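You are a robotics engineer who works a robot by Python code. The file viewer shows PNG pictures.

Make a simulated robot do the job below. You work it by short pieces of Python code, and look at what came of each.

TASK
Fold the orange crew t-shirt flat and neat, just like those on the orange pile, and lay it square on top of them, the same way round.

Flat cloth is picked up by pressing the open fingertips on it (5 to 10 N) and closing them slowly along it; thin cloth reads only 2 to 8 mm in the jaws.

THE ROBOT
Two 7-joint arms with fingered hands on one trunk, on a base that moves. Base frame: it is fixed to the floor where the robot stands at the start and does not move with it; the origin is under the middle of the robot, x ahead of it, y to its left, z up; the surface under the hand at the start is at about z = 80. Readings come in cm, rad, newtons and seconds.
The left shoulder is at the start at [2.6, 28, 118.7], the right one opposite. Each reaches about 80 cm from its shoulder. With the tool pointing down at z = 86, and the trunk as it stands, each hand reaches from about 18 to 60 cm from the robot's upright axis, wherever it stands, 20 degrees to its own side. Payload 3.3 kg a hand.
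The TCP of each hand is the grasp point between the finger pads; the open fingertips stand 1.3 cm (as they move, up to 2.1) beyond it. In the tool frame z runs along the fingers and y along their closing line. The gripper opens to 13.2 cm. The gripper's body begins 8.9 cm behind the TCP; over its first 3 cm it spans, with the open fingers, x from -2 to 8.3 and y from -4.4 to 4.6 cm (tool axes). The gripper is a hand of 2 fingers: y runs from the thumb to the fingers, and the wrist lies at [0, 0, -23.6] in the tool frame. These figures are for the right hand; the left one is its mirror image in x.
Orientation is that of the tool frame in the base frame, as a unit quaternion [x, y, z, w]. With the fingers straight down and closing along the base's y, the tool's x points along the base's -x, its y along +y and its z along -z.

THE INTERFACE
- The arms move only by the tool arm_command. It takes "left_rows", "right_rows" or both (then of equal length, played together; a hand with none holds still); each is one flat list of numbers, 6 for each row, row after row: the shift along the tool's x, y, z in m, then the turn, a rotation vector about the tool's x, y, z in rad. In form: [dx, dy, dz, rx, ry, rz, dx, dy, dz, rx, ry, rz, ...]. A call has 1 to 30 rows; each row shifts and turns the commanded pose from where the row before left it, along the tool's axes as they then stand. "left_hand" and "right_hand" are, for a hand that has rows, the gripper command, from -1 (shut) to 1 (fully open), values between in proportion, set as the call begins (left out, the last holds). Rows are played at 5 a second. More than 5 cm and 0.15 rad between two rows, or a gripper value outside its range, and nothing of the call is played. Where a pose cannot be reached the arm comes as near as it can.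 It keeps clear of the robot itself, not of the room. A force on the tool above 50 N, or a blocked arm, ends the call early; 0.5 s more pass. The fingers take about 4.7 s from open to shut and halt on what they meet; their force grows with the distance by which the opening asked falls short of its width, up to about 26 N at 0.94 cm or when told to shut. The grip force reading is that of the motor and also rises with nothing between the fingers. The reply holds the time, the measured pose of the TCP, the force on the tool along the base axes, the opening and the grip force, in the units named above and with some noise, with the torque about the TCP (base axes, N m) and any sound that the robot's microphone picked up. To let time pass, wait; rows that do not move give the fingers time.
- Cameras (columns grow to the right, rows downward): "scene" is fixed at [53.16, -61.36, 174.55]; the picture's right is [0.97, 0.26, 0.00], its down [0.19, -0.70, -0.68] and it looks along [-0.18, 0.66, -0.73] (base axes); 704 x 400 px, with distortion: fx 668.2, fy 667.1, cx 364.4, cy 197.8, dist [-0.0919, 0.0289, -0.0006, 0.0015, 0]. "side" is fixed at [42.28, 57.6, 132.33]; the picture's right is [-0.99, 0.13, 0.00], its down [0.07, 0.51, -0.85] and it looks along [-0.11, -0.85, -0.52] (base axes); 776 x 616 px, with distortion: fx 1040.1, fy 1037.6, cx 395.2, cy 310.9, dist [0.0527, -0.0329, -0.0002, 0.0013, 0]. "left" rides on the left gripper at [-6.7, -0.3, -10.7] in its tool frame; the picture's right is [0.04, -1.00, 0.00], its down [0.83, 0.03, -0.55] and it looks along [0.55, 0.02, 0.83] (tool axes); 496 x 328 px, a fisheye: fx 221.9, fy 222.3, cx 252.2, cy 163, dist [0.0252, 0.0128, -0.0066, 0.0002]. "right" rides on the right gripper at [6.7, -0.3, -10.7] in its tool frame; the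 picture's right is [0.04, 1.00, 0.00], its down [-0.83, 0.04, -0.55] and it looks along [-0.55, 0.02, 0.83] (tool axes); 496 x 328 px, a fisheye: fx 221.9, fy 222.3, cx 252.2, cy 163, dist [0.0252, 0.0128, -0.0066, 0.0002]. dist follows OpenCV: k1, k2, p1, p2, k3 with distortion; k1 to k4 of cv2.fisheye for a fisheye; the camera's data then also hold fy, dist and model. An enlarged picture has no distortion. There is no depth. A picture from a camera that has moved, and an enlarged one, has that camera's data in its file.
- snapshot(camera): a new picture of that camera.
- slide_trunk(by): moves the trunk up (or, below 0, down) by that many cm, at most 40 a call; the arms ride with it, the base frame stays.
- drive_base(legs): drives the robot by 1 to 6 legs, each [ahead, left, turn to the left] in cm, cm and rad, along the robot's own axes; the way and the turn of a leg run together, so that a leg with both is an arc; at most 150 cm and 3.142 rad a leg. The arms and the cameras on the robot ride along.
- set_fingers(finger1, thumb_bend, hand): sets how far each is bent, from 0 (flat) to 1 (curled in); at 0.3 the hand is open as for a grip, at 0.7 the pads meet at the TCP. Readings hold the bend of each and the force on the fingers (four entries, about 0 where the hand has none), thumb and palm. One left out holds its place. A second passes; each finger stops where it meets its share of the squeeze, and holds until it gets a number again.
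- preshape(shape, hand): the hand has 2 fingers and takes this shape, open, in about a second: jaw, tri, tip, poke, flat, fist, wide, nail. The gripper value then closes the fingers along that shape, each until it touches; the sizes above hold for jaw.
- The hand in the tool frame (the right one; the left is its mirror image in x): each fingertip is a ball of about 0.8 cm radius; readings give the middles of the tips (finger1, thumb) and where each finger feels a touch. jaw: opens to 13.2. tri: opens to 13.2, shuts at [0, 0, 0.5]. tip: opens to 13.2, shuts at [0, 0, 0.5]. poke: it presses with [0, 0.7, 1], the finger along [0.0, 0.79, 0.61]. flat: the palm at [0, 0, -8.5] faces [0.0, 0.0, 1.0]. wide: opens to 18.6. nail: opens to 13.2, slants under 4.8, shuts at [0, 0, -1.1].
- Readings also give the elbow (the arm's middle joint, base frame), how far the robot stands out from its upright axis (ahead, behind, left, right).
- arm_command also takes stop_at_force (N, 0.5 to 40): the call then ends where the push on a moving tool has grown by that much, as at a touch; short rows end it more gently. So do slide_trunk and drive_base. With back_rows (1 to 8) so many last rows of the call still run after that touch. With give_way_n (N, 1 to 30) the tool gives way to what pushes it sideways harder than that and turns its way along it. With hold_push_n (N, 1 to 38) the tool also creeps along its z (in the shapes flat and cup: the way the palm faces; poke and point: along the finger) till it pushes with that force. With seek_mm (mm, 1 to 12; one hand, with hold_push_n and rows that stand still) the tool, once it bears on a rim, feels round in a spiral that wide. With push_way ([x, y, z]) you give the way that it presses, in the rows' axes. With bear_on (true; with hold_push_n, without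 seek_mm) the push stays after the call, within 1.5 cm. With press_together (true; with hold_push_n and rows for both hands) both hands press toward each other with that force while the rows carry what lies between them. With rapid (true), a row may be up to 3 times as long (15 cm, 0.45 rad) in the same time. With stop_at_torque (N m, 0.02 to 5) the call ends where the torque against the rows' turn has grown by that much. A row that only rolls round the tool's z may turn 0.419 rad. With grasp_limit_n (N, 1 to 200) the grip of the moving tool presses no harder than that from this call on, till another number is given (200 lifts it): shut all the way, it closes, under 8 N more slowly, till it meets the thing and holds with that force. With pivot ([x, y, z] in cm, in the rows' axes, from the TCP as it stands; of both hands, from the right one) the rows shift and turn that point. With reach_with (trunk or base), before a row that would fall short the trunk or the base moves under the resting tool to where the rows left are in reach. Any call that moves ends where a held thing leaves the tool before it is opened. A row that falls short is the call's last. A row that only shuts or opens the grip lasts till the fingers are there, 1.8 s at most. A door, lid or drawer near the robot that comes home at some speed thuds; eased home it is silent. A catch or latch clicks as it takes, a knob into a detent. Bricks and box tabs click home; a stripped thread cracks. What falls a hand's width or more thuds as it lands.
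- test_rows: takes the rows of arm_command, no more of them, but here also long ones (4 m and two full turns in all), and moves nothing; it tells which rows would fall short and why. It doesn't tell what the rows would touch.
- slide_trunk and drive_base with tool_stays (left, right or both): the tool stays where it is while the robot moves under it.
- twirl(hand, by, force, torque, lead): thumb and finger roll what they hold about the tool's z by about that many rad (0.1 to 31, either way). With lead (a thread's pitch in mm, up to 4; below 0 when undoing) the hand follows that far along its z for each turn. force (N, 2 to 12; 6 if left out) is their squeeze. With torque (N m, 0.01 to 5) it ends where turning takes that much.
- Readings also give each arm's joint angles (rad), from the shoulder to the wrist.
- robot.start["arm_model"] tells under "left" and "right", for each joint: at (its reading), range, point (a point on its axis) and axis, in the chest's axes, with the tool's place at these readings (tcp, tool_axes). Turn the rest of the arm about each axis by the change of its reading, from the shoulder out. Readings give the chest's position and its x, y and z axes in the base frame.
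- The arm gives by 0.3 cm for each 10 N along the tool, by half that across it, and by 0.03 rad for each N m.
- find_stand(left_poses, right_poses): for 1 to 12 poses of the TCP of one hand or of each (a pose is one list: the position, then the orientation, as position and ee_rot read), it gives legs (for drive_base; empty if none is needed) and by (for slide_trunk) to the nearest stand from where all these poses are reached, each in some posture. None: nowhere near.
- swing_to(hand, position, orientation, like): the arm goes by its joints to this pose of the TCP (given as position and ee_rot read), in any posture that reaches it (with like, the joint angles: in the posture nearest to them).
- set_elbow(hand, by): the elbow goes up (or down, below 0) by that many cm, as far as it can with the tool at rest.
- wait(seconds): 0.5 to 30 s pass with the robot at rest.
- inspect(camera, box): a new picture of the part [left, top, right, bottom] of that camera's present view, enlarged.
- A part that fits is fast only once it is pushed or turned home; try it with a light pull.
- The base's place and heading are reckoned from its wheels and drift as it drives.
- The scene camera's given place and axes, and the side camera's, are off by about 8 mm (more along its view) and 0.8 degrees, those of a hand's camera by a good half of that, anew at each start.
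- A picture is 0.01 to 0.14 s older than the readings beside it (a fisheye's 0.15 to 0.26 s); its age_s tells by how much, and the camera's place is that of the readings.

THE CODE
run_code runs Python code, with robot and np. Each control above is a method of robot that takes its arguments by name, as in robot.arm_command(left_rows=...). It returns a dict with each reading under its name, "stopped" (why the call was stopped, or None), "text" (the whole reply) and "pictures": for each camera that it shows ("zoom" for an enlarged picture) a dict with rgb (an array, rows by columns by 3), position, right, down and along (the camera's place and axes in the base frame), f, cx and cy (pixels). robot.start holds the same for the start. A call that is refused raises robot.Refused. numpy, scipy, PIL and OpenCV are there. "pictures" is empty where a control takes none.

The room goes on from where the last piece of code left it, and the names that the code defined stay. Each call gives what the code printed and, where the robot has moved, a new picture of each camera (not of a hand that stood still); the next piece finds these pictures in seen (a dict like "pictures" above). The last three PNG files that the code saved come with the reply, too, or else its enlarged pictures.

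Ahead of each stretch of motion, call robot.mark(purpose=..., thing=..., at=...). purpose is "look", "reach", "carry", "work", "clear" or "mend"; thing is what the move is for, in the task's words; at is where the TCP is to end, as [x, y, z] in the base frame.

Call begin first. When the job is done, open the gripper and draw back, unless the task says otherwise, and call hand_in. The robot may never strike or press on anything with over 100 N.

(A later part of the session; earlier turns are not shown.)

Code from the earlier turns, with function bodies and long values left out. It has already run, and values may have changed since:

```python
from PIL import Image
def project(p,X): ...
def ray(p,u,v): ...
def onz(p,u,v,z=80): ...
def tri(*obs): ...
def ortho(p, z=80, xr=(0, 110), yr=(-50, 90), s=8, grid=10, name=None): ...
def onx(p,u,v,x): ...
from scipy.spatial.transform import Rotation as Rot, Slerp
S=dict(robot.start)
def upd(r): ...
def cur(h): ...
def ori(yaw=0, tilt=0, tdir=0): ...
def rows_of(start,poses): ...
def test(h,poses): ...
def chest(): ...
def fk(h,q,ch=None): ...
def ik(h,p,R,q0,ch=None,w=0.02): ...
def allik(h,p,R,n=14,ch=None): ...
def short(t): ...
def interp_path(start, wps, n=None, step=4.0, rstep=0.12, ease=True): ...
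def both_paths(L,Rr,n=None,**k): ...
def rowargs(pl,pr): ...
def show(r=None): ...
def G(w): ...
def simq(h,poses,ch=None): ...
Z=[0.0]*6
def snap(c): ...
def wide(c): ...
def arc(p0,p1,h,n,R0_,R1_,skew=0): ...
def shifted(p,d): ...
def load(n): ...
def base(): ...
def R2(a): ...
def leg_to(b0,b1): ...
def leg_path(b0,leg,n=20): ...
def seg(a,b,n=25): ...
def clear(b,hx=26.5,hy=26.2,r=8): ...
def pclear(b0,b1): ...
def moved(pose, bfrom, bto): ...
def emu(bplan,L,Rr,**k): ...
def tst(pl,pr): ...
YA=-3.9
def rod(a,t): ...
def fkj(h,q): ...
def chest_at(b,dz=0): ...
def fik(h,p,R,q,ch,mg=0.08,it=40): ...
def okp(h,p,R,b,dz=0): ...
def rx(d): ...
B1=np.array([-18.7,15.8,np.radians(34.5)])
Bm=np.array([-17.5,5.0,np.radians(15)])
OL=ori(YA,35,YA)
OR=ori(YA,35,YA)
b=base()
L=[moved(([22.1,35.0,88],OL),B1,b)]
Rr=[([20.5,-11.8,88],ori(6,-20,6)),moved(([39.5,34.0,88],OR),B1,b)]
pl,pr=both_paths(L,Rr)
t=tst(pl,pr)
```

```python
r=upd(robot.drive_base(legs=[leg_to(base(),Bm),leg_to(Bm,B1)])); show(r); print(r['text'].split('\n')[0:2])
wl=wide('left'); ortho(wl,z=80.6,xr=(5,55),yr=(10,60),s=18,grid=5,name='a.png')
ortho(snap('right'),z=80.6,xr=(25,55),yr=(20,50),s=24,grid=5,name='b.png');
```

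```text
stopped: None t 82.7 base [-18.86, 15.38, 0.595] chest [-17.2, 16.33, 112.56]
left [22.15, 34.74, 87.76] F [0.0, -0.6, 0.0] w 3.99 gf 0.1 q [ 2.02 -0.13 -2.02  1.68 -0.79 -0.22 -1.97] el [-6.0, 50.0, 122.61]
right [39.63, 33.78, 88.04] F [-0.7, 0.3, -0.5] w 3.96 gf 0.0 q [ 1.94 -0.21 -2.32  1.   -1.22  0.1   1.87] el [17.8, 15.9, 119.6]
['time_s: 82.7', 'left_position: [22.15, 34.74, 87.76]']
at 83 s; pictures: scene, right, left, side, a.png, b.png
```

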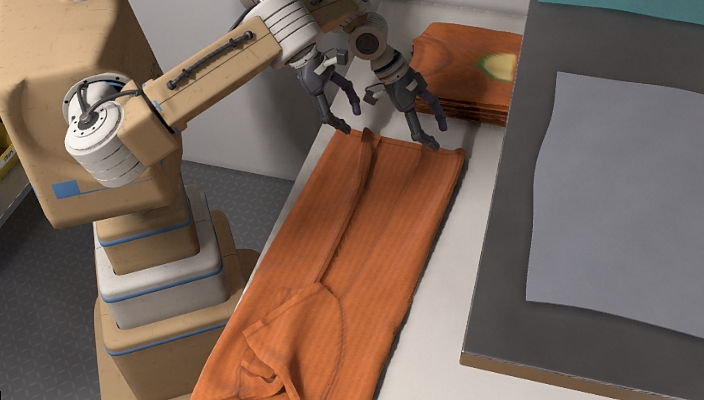

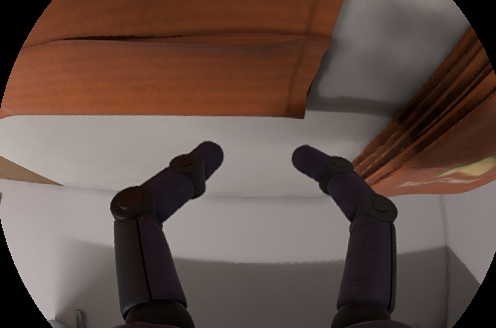

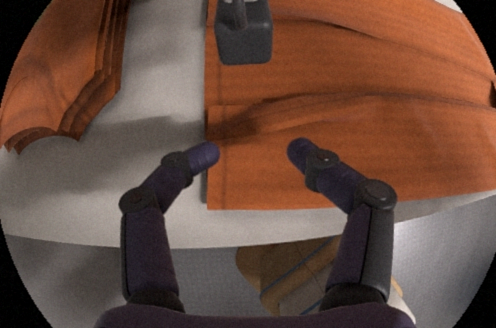

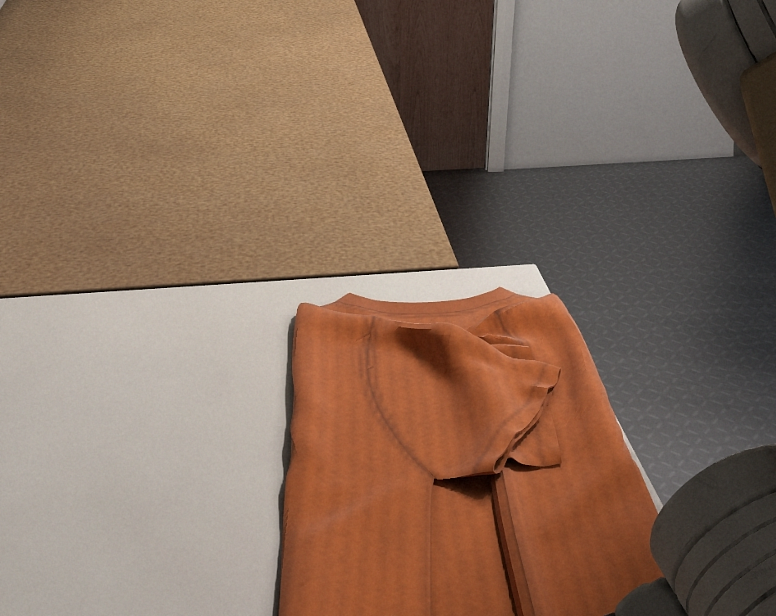

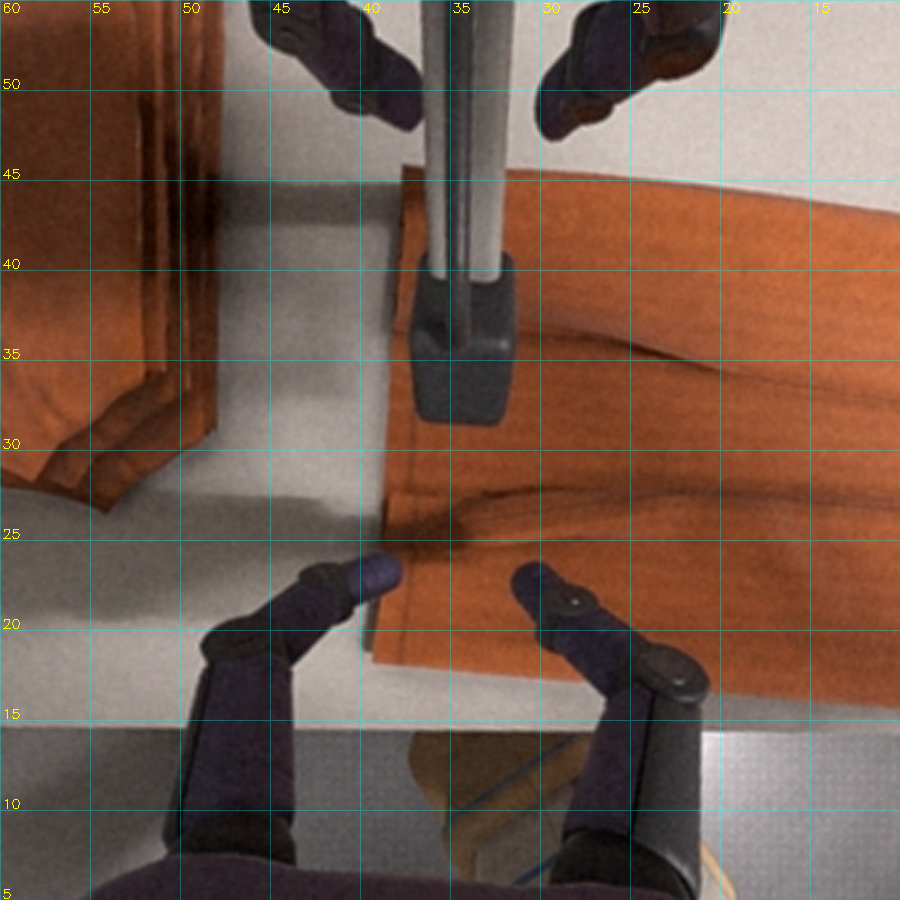

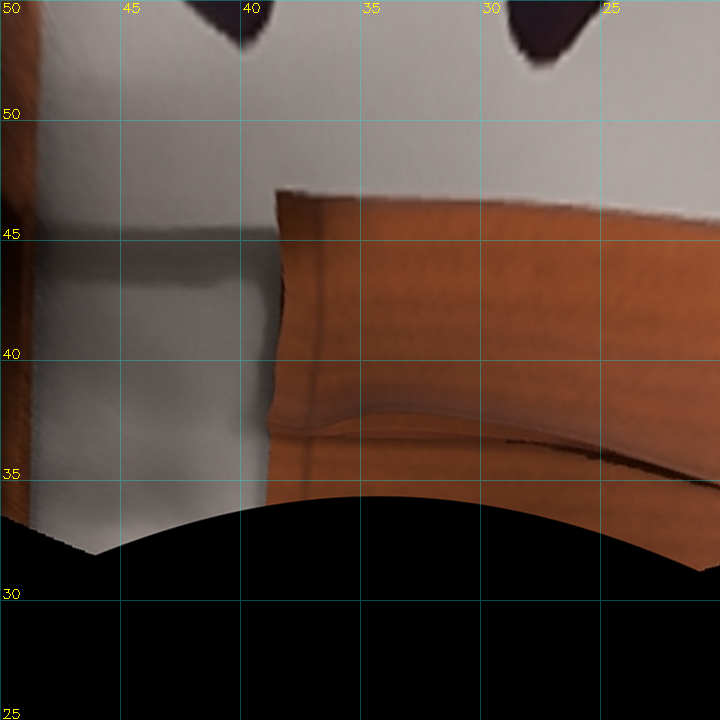

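```python
robot.mark(purpose='reach',thing='orange crew t-shirt, hem corners',at=[40.2,34.7,81.8])
pl,pr=both_paths([([22.0,35.6,82.7],OL)],[([40.2,34.7,82.7],OR)],n=5); t=tst(pl,pr); print(t)
r=upd(robot.arm_command(**rowargs(pl,pr))); show(r)
pl,pr=both_paths([([22.0,35.6,81.3],OL)],[([40.2,34.7,81.3],OR)],n=5,ease=False)
r=upd(robot.arm_command(**rowargs(pl,pr),stop_at_force=3)); show(r)
down=[float(x) for x in OL.inv().apply([0,0,-1])]
r=upd(robot.arm_command(left_rows=Z*4,right_rows=Z*4,hold_push_n=6,push_way=down)); show(r)
```

```text
['every row is in reach']
stopped: None t 84.7 base [-18.85, 15.36, 0.595] chest [-17.18, 16.28, 112.58]
left [22.04, 35.56, 82.72] F [0.1, -0.4, 0.1] w 3.99 gf 0.0 q [ 1.9  -0.14 -2.11  1.65 -0.71 -0.32 -2.04] el [-5.1, 50.6, 119.1]
right [40.14, 34.7, 82.82] F [-0.5, 0.3, -0.6] w 3.96 gf 0.0 q [ 1.73 -0.24 -2.22  0.75 -1.25 -0.06  1.72] el [17.6, 17.1, 113.9]
stopped: stopped in row 5 (right hand): the force on the tool changed by as much as was asked; the commanded pose now lies on the row's line, as far along as the tool got t 86.3 base [-18.85, 15.36, 0.595] chest [-17.21, 16.26, 112.58]
left [22.0, 35.68, 81.76] F [0.3, -0.9, 1.5] w 4.1 gf 0.0 q [ 1.88 -0.14 -2.13  1.64 -0.69 -0.34 -2.05] el [-5.0, 50.7, 118.4]
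right [40.14, 34.72, 81.79] F [-0.3, 0.2, 0.7] w 4.08 gf 0.0 q [ 1.7  -0.24 -2.22  0.73 -1.23 -0.06  1.71] el [17.7, 17.0, 113.2]
stopped: None t 87.6 base [-18.85, 15.36, 0.595] chest [-17.28, 16.22, 112.59]
left [22.01, 35.65, 81.68] F [0.1, -0.8, 4.5] w 4.1 gf 0.1 q [ 1.87 -0.14 -2.13  1.64 -0.69 -0.34 -2.05] el [-4.9, 50.6, 118.3]
right [40.15, 34.73, 81.67] F [-0.3, -0.5, 5.6] w 4.08 gf 0.1 q [ 1.7  -0.24 -2.22  0.72 -1.23 -0.06  1.71] el [17.6, 17.1, 113.0]
at 88 s; pictures: scene, right, left, side
```

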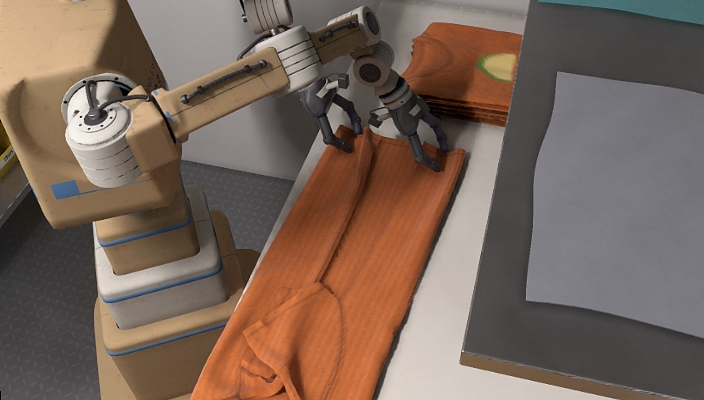

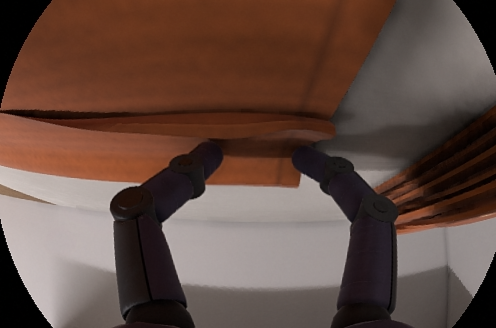

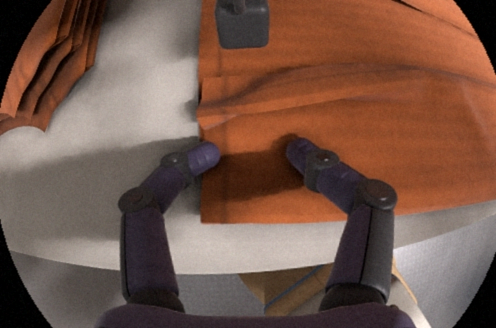

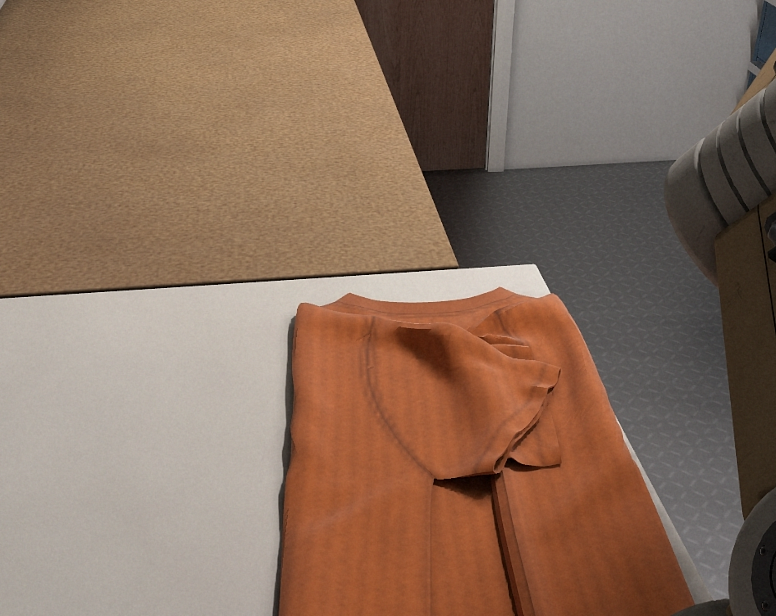

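```python
robot.mark(purpose='work',thing='orange crew t-shirt, pinch the hem',at=[40.2,34.7,81.7])
r=upd(robot.arm_command(left_rows=Z*8,right_rows=Z*8,hold_push_n=6,push_way=down,left_hand=-1,right_hand=-1)); show(r)
print(S['left_fingertips'],S['right_fingertips'])
zz=robot.inspect(camera='left',box=[170,60,330,240]); zz=robot.inspect(camera='right',box=[190,80,350,220]); zz=robot.inspect(camera='scene',box=[320,100,480,190])
```

```text
stopped: None t 92.4 base [-18.85, 15.36, 0.595] chest [-17.29, 16.21, 112.59]
left [22.03, 35.63, 81.58] F [1.1, -1.0, 6.0] w 0.76 gf 26.2 q [ 1.87 -0.14 -2.13  1.64 -0.69 -0.35 -2.05] el [-4.9, 50.6, 118.2]
right [40.13, 34.74, 81.55] F [-0.9, -0.4, 6.5] w 1.06 gf 25.9 q [ 1.69 -0.24 -2.22  0.72 -1.22 -0.07  1.7 ] el [17.6, 17.1, 112.9]
[[0.04, 1.84, 0.43], [0.04, -0.09, 0.25]] [[-0.05, 1.95, 0.35], [0.06, 0.06, 0.16]]
at 92 s; pictures: scene, right, left, side, 175_zoom.png, 176_zoom.png, 177_zoom.png
```

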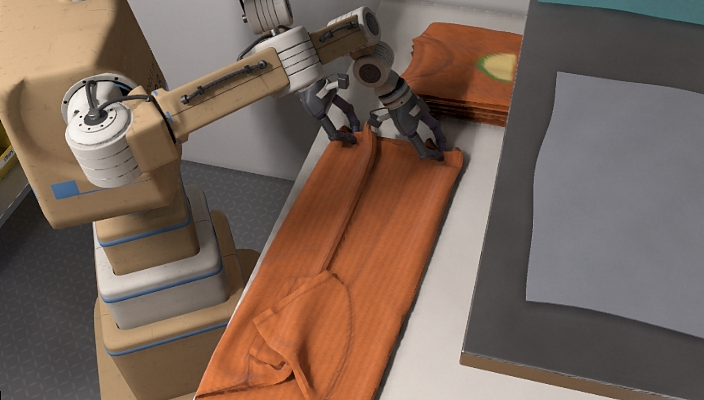

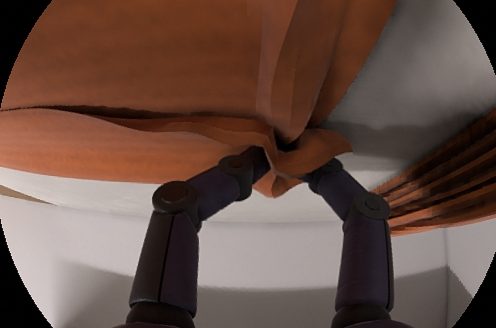

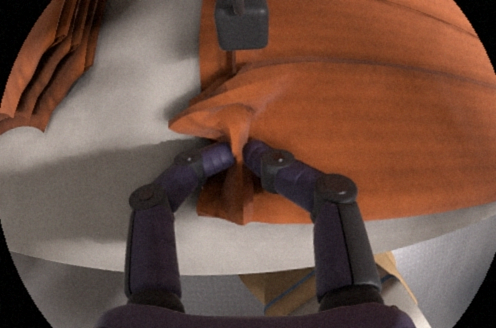

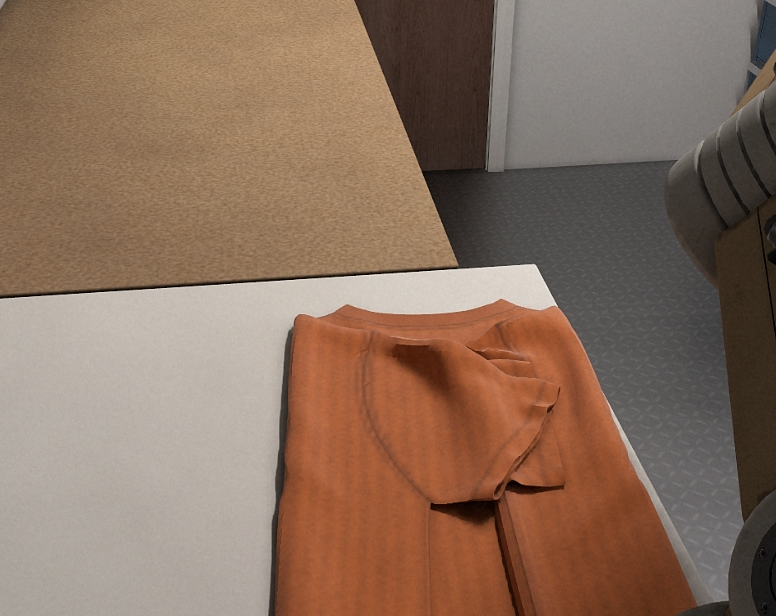

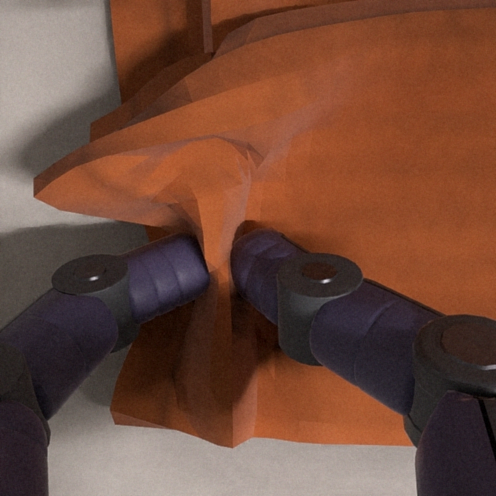

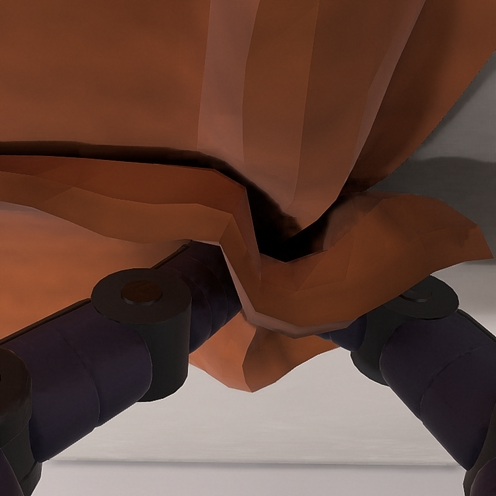

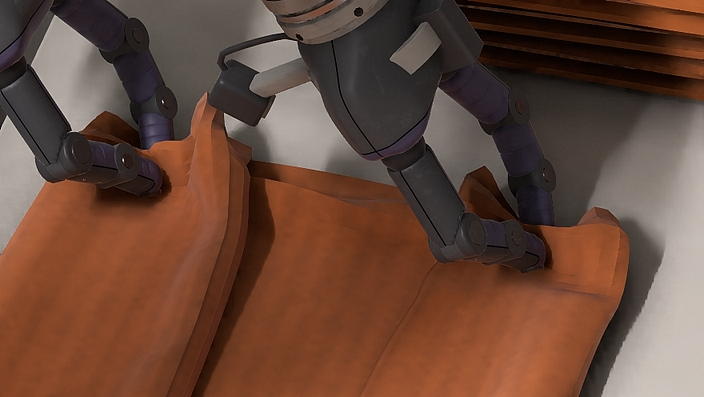

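```python
pl,pr=both_paths([([21.9,33.6,90],rx(-6)*OL),([21.5,28,99.5],rx(-18)*OL)],[([40.0,32.7,90],OR),([39.6,27.1,99.5],OR)],n=10); t=tst(pl,pr); print(t)
if t[0].startswith('every'):
    robot.mark(purpose='work',thing='orange crew t-shirt, fold the hem up to the collar',at=[36.6,-18,83.5])
    r=upd(robot.arm_command(**rowargs(pl,pr))); show(r)
    zz=robot.inspect(camera='scene',box=[230,60,500,300])
```

```text
['every row is in reach']
stopped: None t 95.6 base [-18.85, 15.36, 0.595] chest [-17.18, 16.23, 112.57]
left [21.61, 27.97, 99.21] F [-0.1, -0.7, -0.8] w 0.74 gf 26.1 q [ 2.14 -0.02 -1.76  1.71 -0.78  0.   -1.83] el [-8.7, 51.9, 126.6]
right [39.57, 27.1, 99.3] F [-0.4, 0.4, -1.0] w 1.05 gf 26.2 q [ 2.28  0.03 -2.22  1.4  -1.32  0.18  1.89] el [19.0, 8.6, 129.1]
at 96 s; pictures: scene, right, left, side, 181_zoom.png
```

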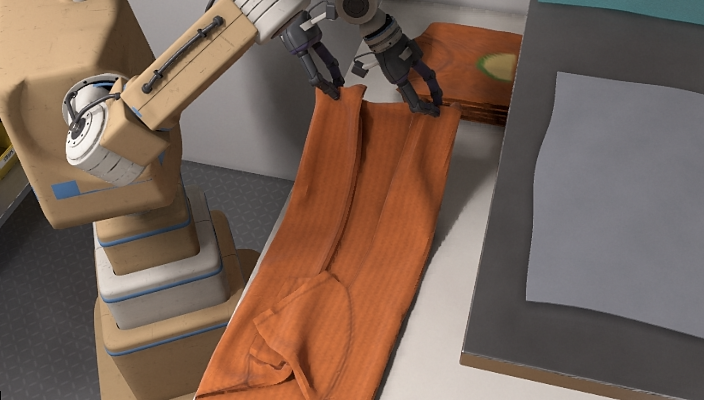

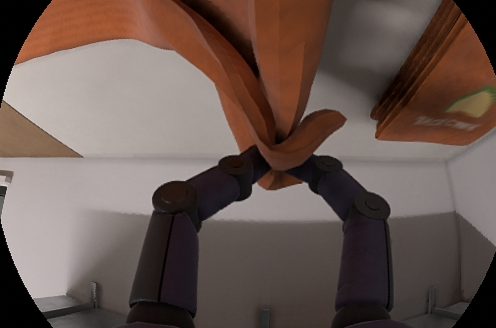

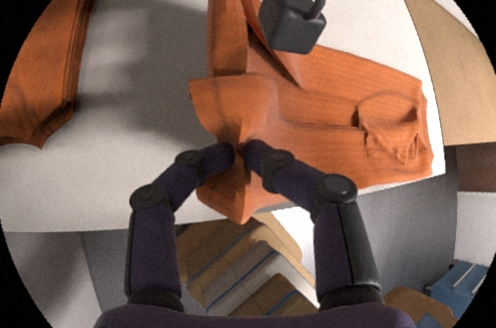

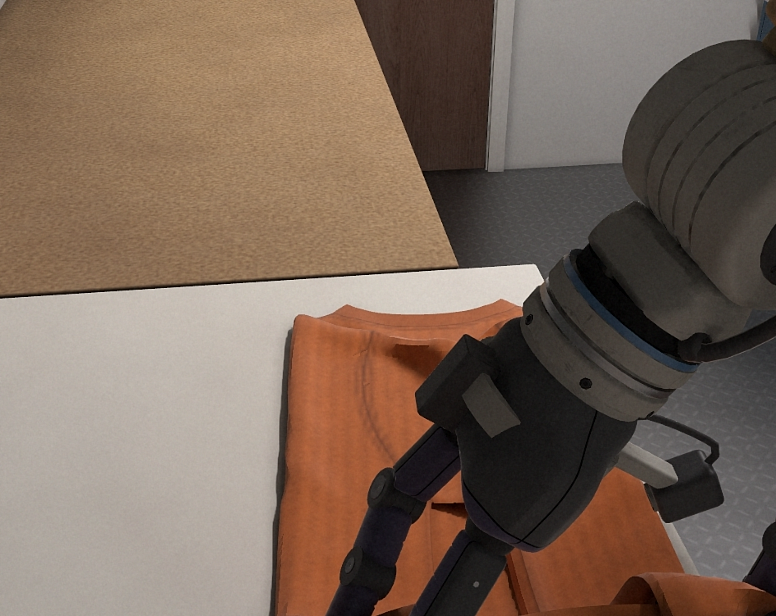

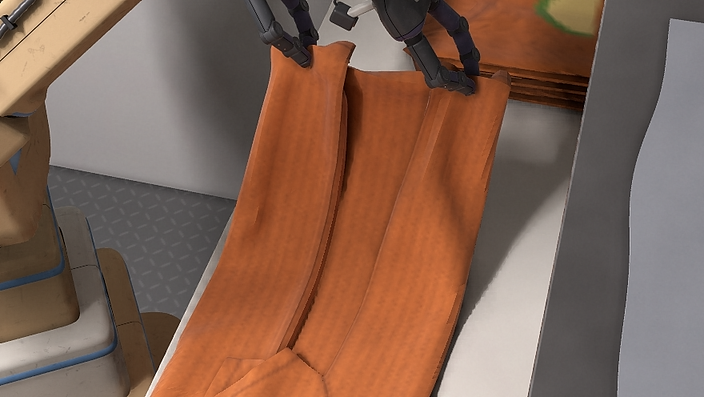

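```python
b0=base(); B2=b0+[-2.7,-38.5,0]; print(pclear(b0,B2))
r=upd(robot.drive_base(legs=[leg_to(b0,B2)])); show(r)
zz=robot.inspect(camera='side',box=[230,200,700,616])
```

```text
{'bin': 3.1, 'leg': 3.6}
stopped: None t 98.5 base [-21.67, -22.53, 0.608] chest [-20.38, -21.78, 112.57]
left [18.29, -9.61, 99.23] F [0.1, -0.5, -0.5] w 0.74 gf 26.3 q [ 2.14 -0.02 -1.76  1.71 -0.78  0.   -1.83] el [-12.3, 13.9, 126.6]
right [36.28, -10.3, 99.25] F [-0.4, 0.2, -0.9] w 1.05 gf 25.7 q [ 2.28  0.03 -2.22  1.4  -1.32  0.18  1.89] el [15.8, -29.1, 129.1]
at 99 s; pictures: scene, right, left, side, 184_zoom.png
```

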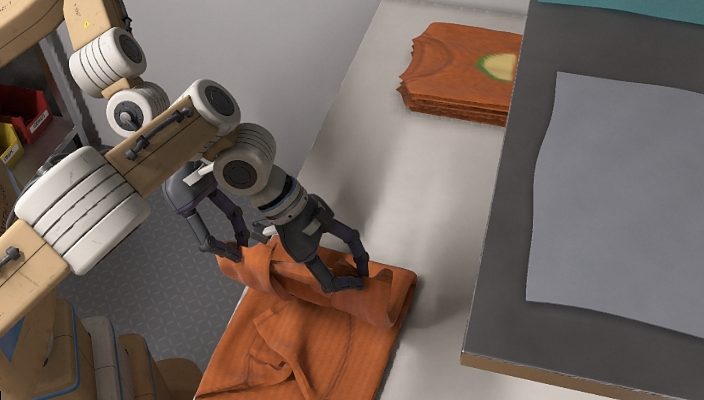

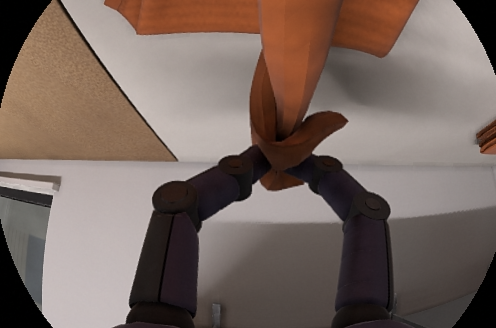

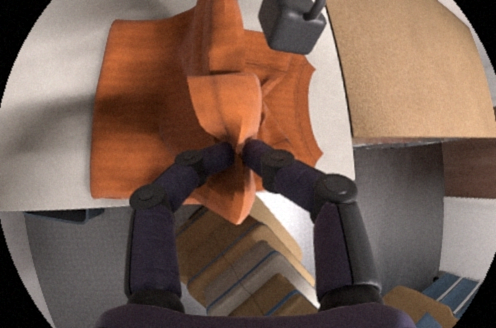

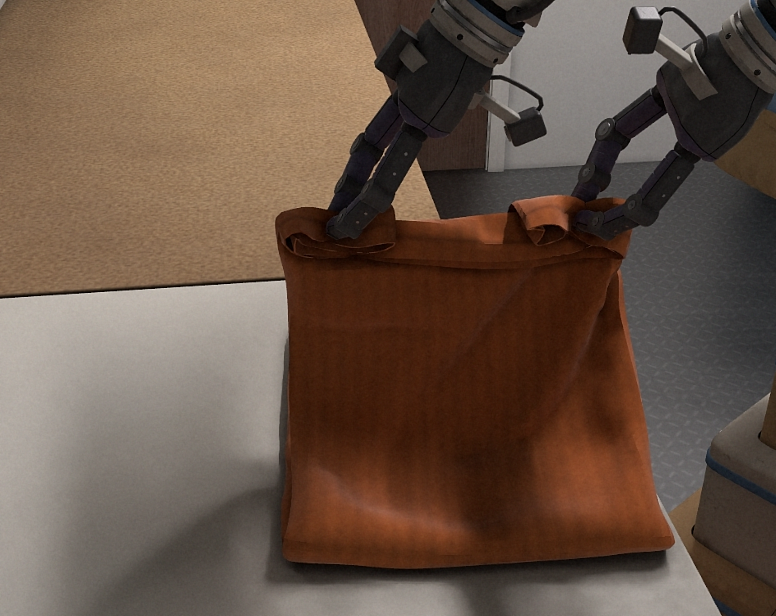

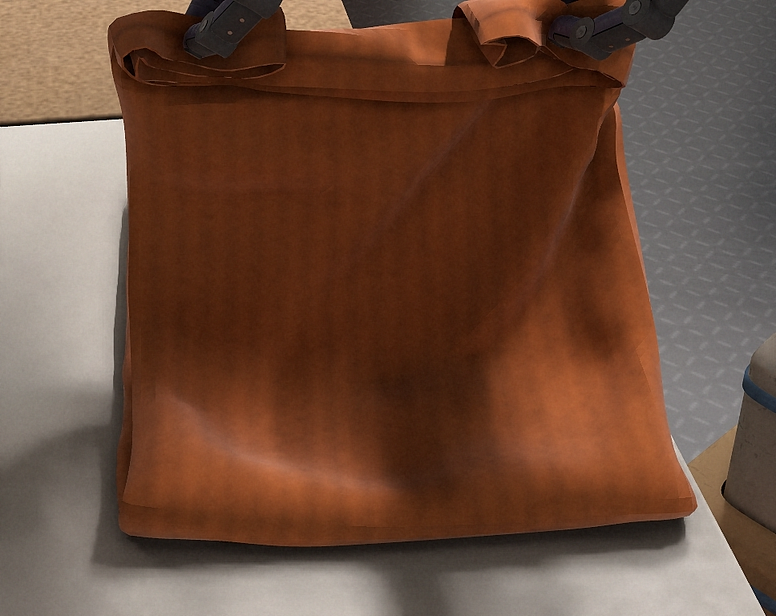

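```python
wl=wide('left'); ortho(wl,z=80.8,xr=(5,55),yr=(-40,20),s=16,grid=5,name='a.png')
sd=snap('side'); print([onz(sd,u,v,81.0).round(1) for u,v in[(284,560),(440,567),(673,548)]])
zb=robot.inspect(camera='left',box=[10,170,130,250])['pictures']['zoom']
Image.fromarray(np.clip(zb['rgb'].astype(float)*1.8,0,255).astype(np.uint8)).resize((992,992)).save('b.png')
ortho(zb,z=22,xr=(-20,30),yr=(20,100),s=10,grid=10,name='c.png');
```

```text
[array([42.9,  5.2, 81. ]), array([32.5,  7.3, 81. ]), array([16.3,  7.5, 81. ])]
at 99 s; pictures: a.png, b.png, c.png
```

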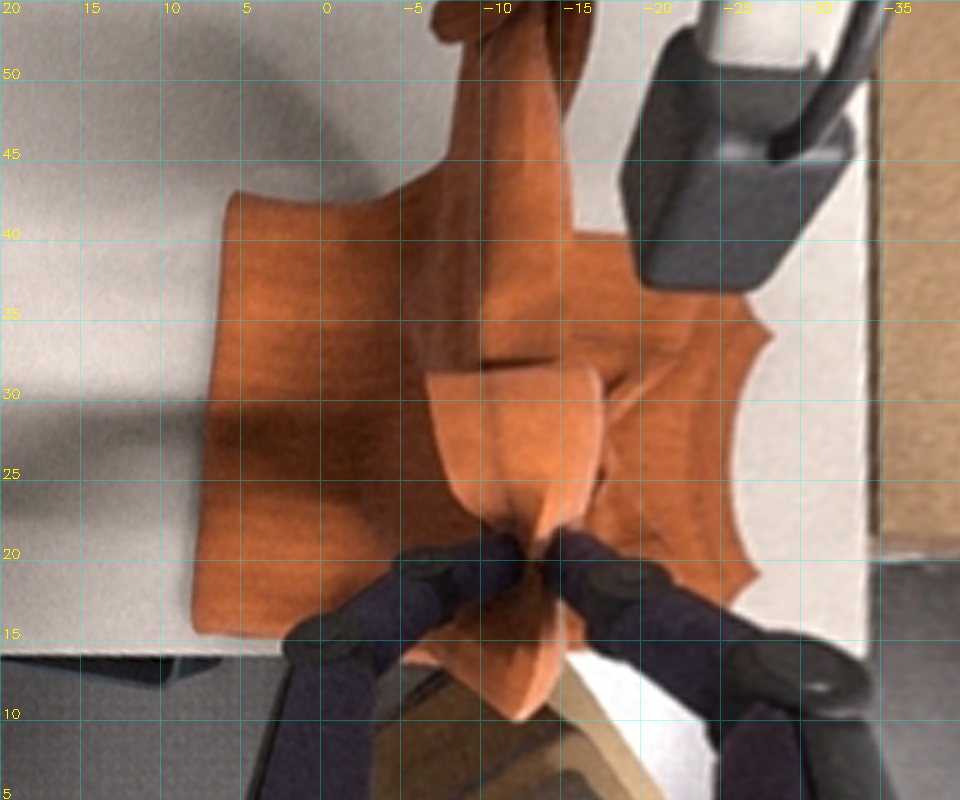

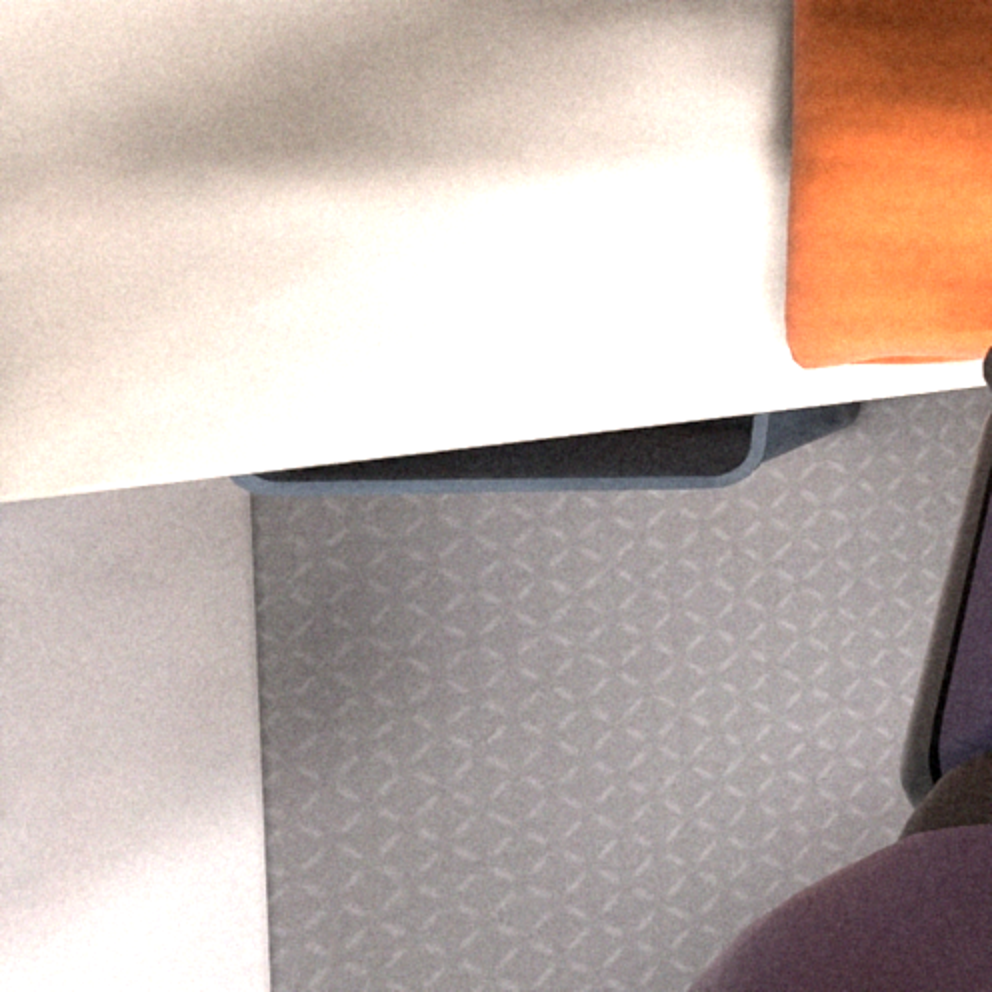

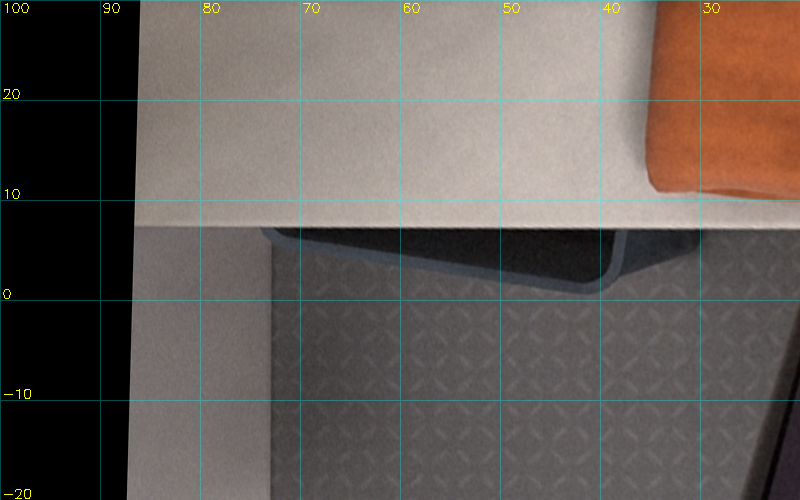

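```python
OLn=Rot.from_euler('z',0.013)*OL; ORn=Rot.from_euler('z',0.013)*OR
pl,pr=both_paths([([18.2,-13.3,93],rx(-24)*OLn),([18.1,-16.5,84.6],rx(-28)*OLn)],[([36.2,-14.5,93],ORn),([36.0,-18.2,84.4],ORn)],n=11); t=tst(pl,pr); print(t)
if t[0].startswith('every'):
    r=upd(robot.arm_command(**rowargs(pl,pr))); show(r)
    wl=wide('left'); ortho(wl,z=81.2,xr=(5,55),yr=(-40,20),s=16,grid=5,name='a.png')
    sd=snap('side'); ortho(sd,z=81.2,xr=(5,55),yr=(-40,15),s=16,grid=5,name='b.png')
```

```text
['every row is in reach']
stopped: None t 101.7 base [-21.66, -22.51, 0.608] chest [-20.33, -21.9, 112.48]
left [18.05, -16.67, 84.65] F [0.1, -0.5, 0.2] w 0.75 gf 26.1 q [ 1.73 -0.14 -1.94  1.66 -0.49 -0.33 -1.95] el [-7.9, 12.7, 114.4]
right [36.01, -18.34, 84.43] F [-0.7, 0.3, -0.1] w 1.05 gf 26.0 q [ 2.04  0.24 -2.33  1.8  -1.2  -0.25  2.16] el [21.9, -32.5, 122.4]
at 104 s; pictures: scene, right, left, side, a.png, b.png
```

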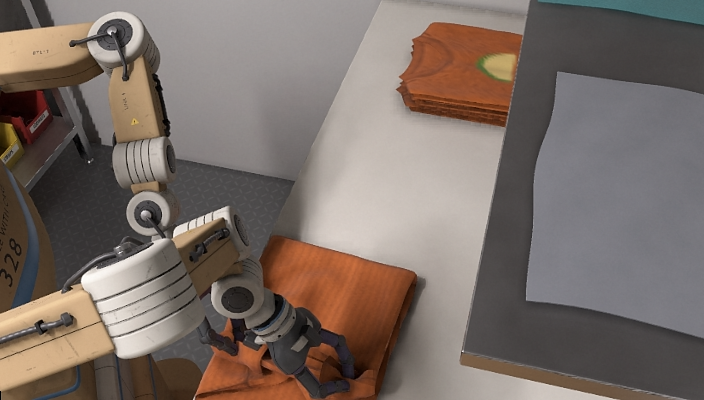

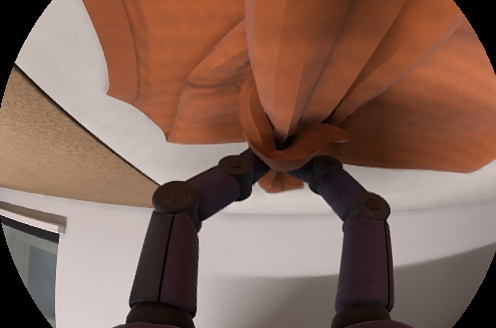

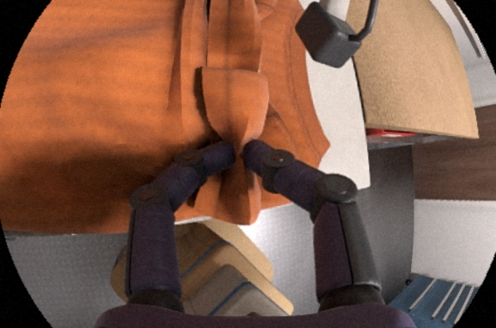

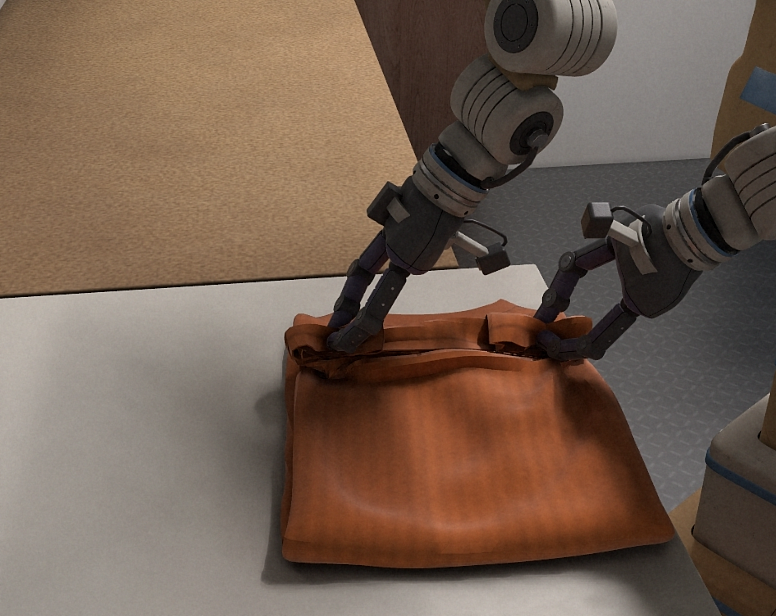

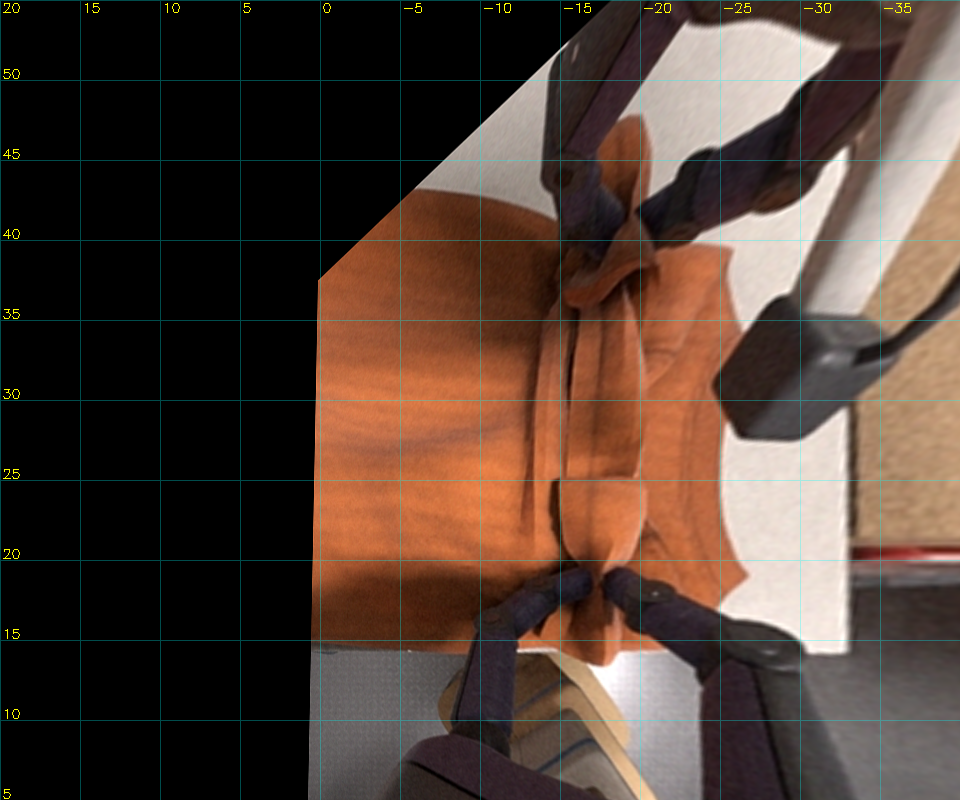

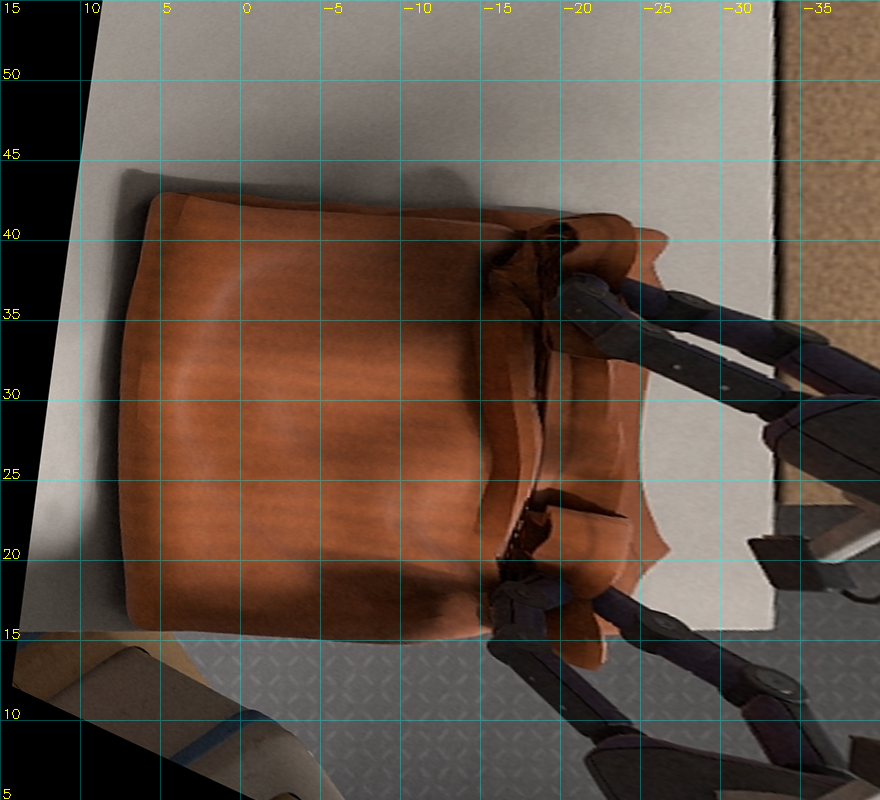

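```python
pl,pr=both_paths([([18.05,-16.7,84.4],cur('left')[1])],[([35.9,-19.6,84.0],ORn)],n=3,ease=False)
r=upd(robot.arm_command(**rowargs(pl,pr))); 
robot.mark(purpose='clear',thing='orange crew t-shirt, hem',at=[35.8,-22,84])
pl,pr=both_paths([([17.9,-19.0,84.6],rx(-30)*OLn)],[([35.8,-22.0,83.9],ORn)],n=7,ease=False); t=tst(pl,pr); print(t)
r=upd(robot.arm_command(**rowargs(pl,pr),left_hand=G(4),right_hand=G(4))); show(r)
zz=robot.inspect(camera='side',box=[230,240,700,600])
```

```text
['every row is in reach']
stopped: None t 110.9 base [-21.66, -22.51, 0.608] chest [-20.31, -21.93, 112.54]
left [17.95, -19.01, 84.54] F [0.1, -0.3, -0.2] w 4.19 gf 0.0 q [ 1.7  -0.19 -1.93  1.63 -0.49 -0.36 -1.92] el [-7.4, 11.3, 113.8]
right [35.84, -21.97, 83.86] F [-0.7, 0.7, -0.5] w 4.19 gf 0.1 q [ 2.02  0.36 -2.31  1.93 -1.24 -0.35  2.18] el [23.3, -35.6, 121.8]
at 111 s; pictures: scene, right, left, side, 197_zoom.png
```

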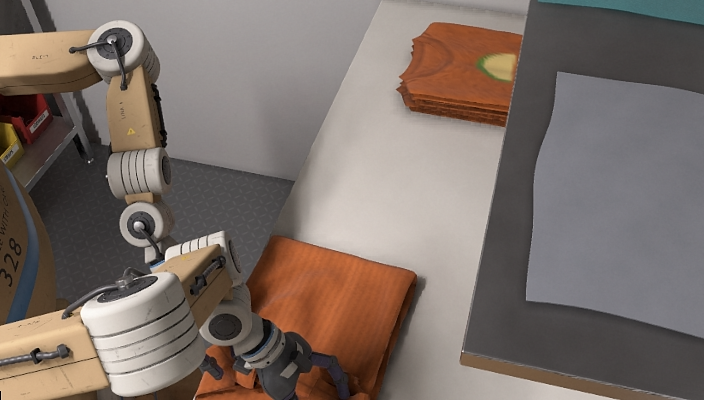

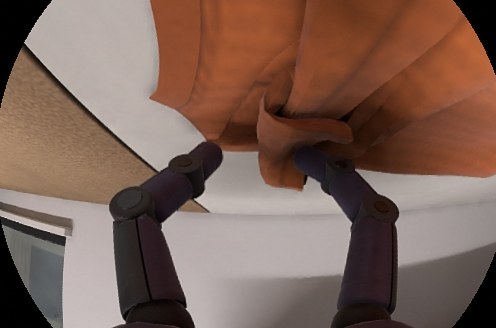

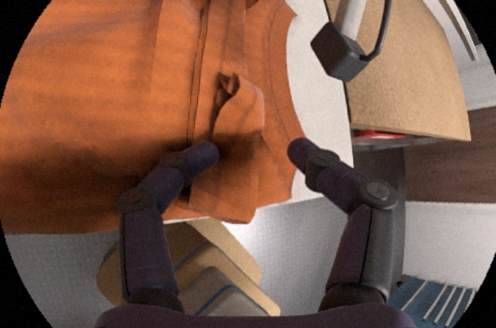

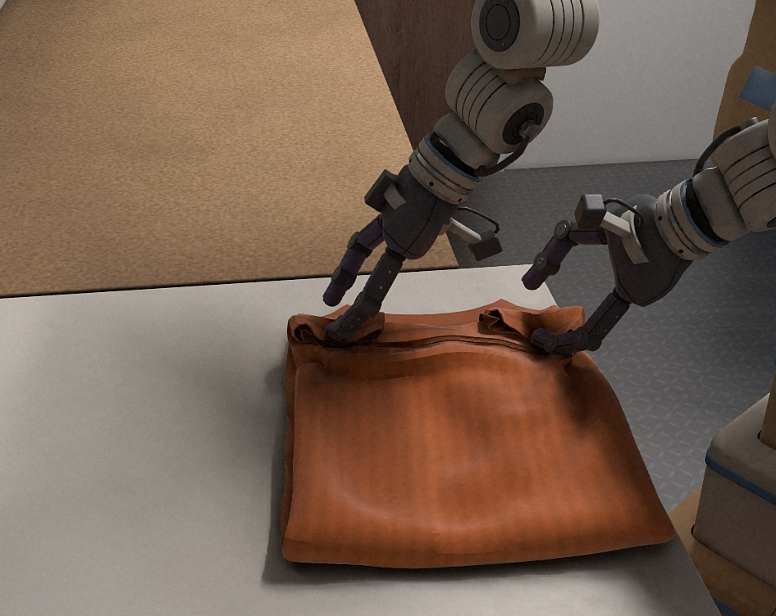

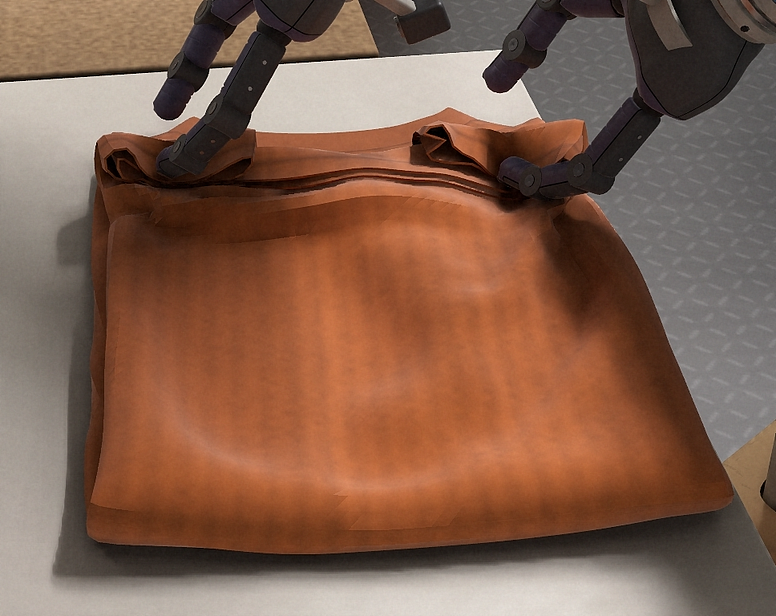

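```python
pl,pr=both_paths([([17.8,-21.5,84.1],rx(-36)*OLn),([17.6,-25,84.0],rx(-44)*OLn)],[([35.6,-24.5,83.3],ORn),([35.4,-28.5,83.1],ORn)],n=8); t=tst(pl,pr); print(t)
if t[0].startswith('every'):
    robot.mark(purpose='work',thing='orange crew t-shirt, smooth the hem',at=[35.4,-28.5,83.1])
    r=upd(robot.arm_command(**rowargs(pl,pr))); show(r)
    zz=robot.inspect(camera='side',box=[230,240,700,600])
```

```text
['every row is in reach']
stopped: None t 113.1 base [-21.66, -22.51, 0.608] chest [-20.33, -21.96, 112.54]
left [17.61, -24.95, 84.19] F [0.0, 0.5, 2.0] w 3.96 gf 0.1 q [ 1.52 -0.21 -1.94  1.57 -0.26 -0.36 -2.01] el [-7.4, 10.7, 108.9]
right [35.42, -28.52, 83.06] F [-0.8, 0.5, -0.6] w 4.12 gf 0.1 q [ 2.05  0.56 -2.38  2.14 -1.24 -0.49  2.18] el [24.6, -41.4, 121.5]
at 113 s; pictures: scene, right, left, side, 201_zoom.png
```

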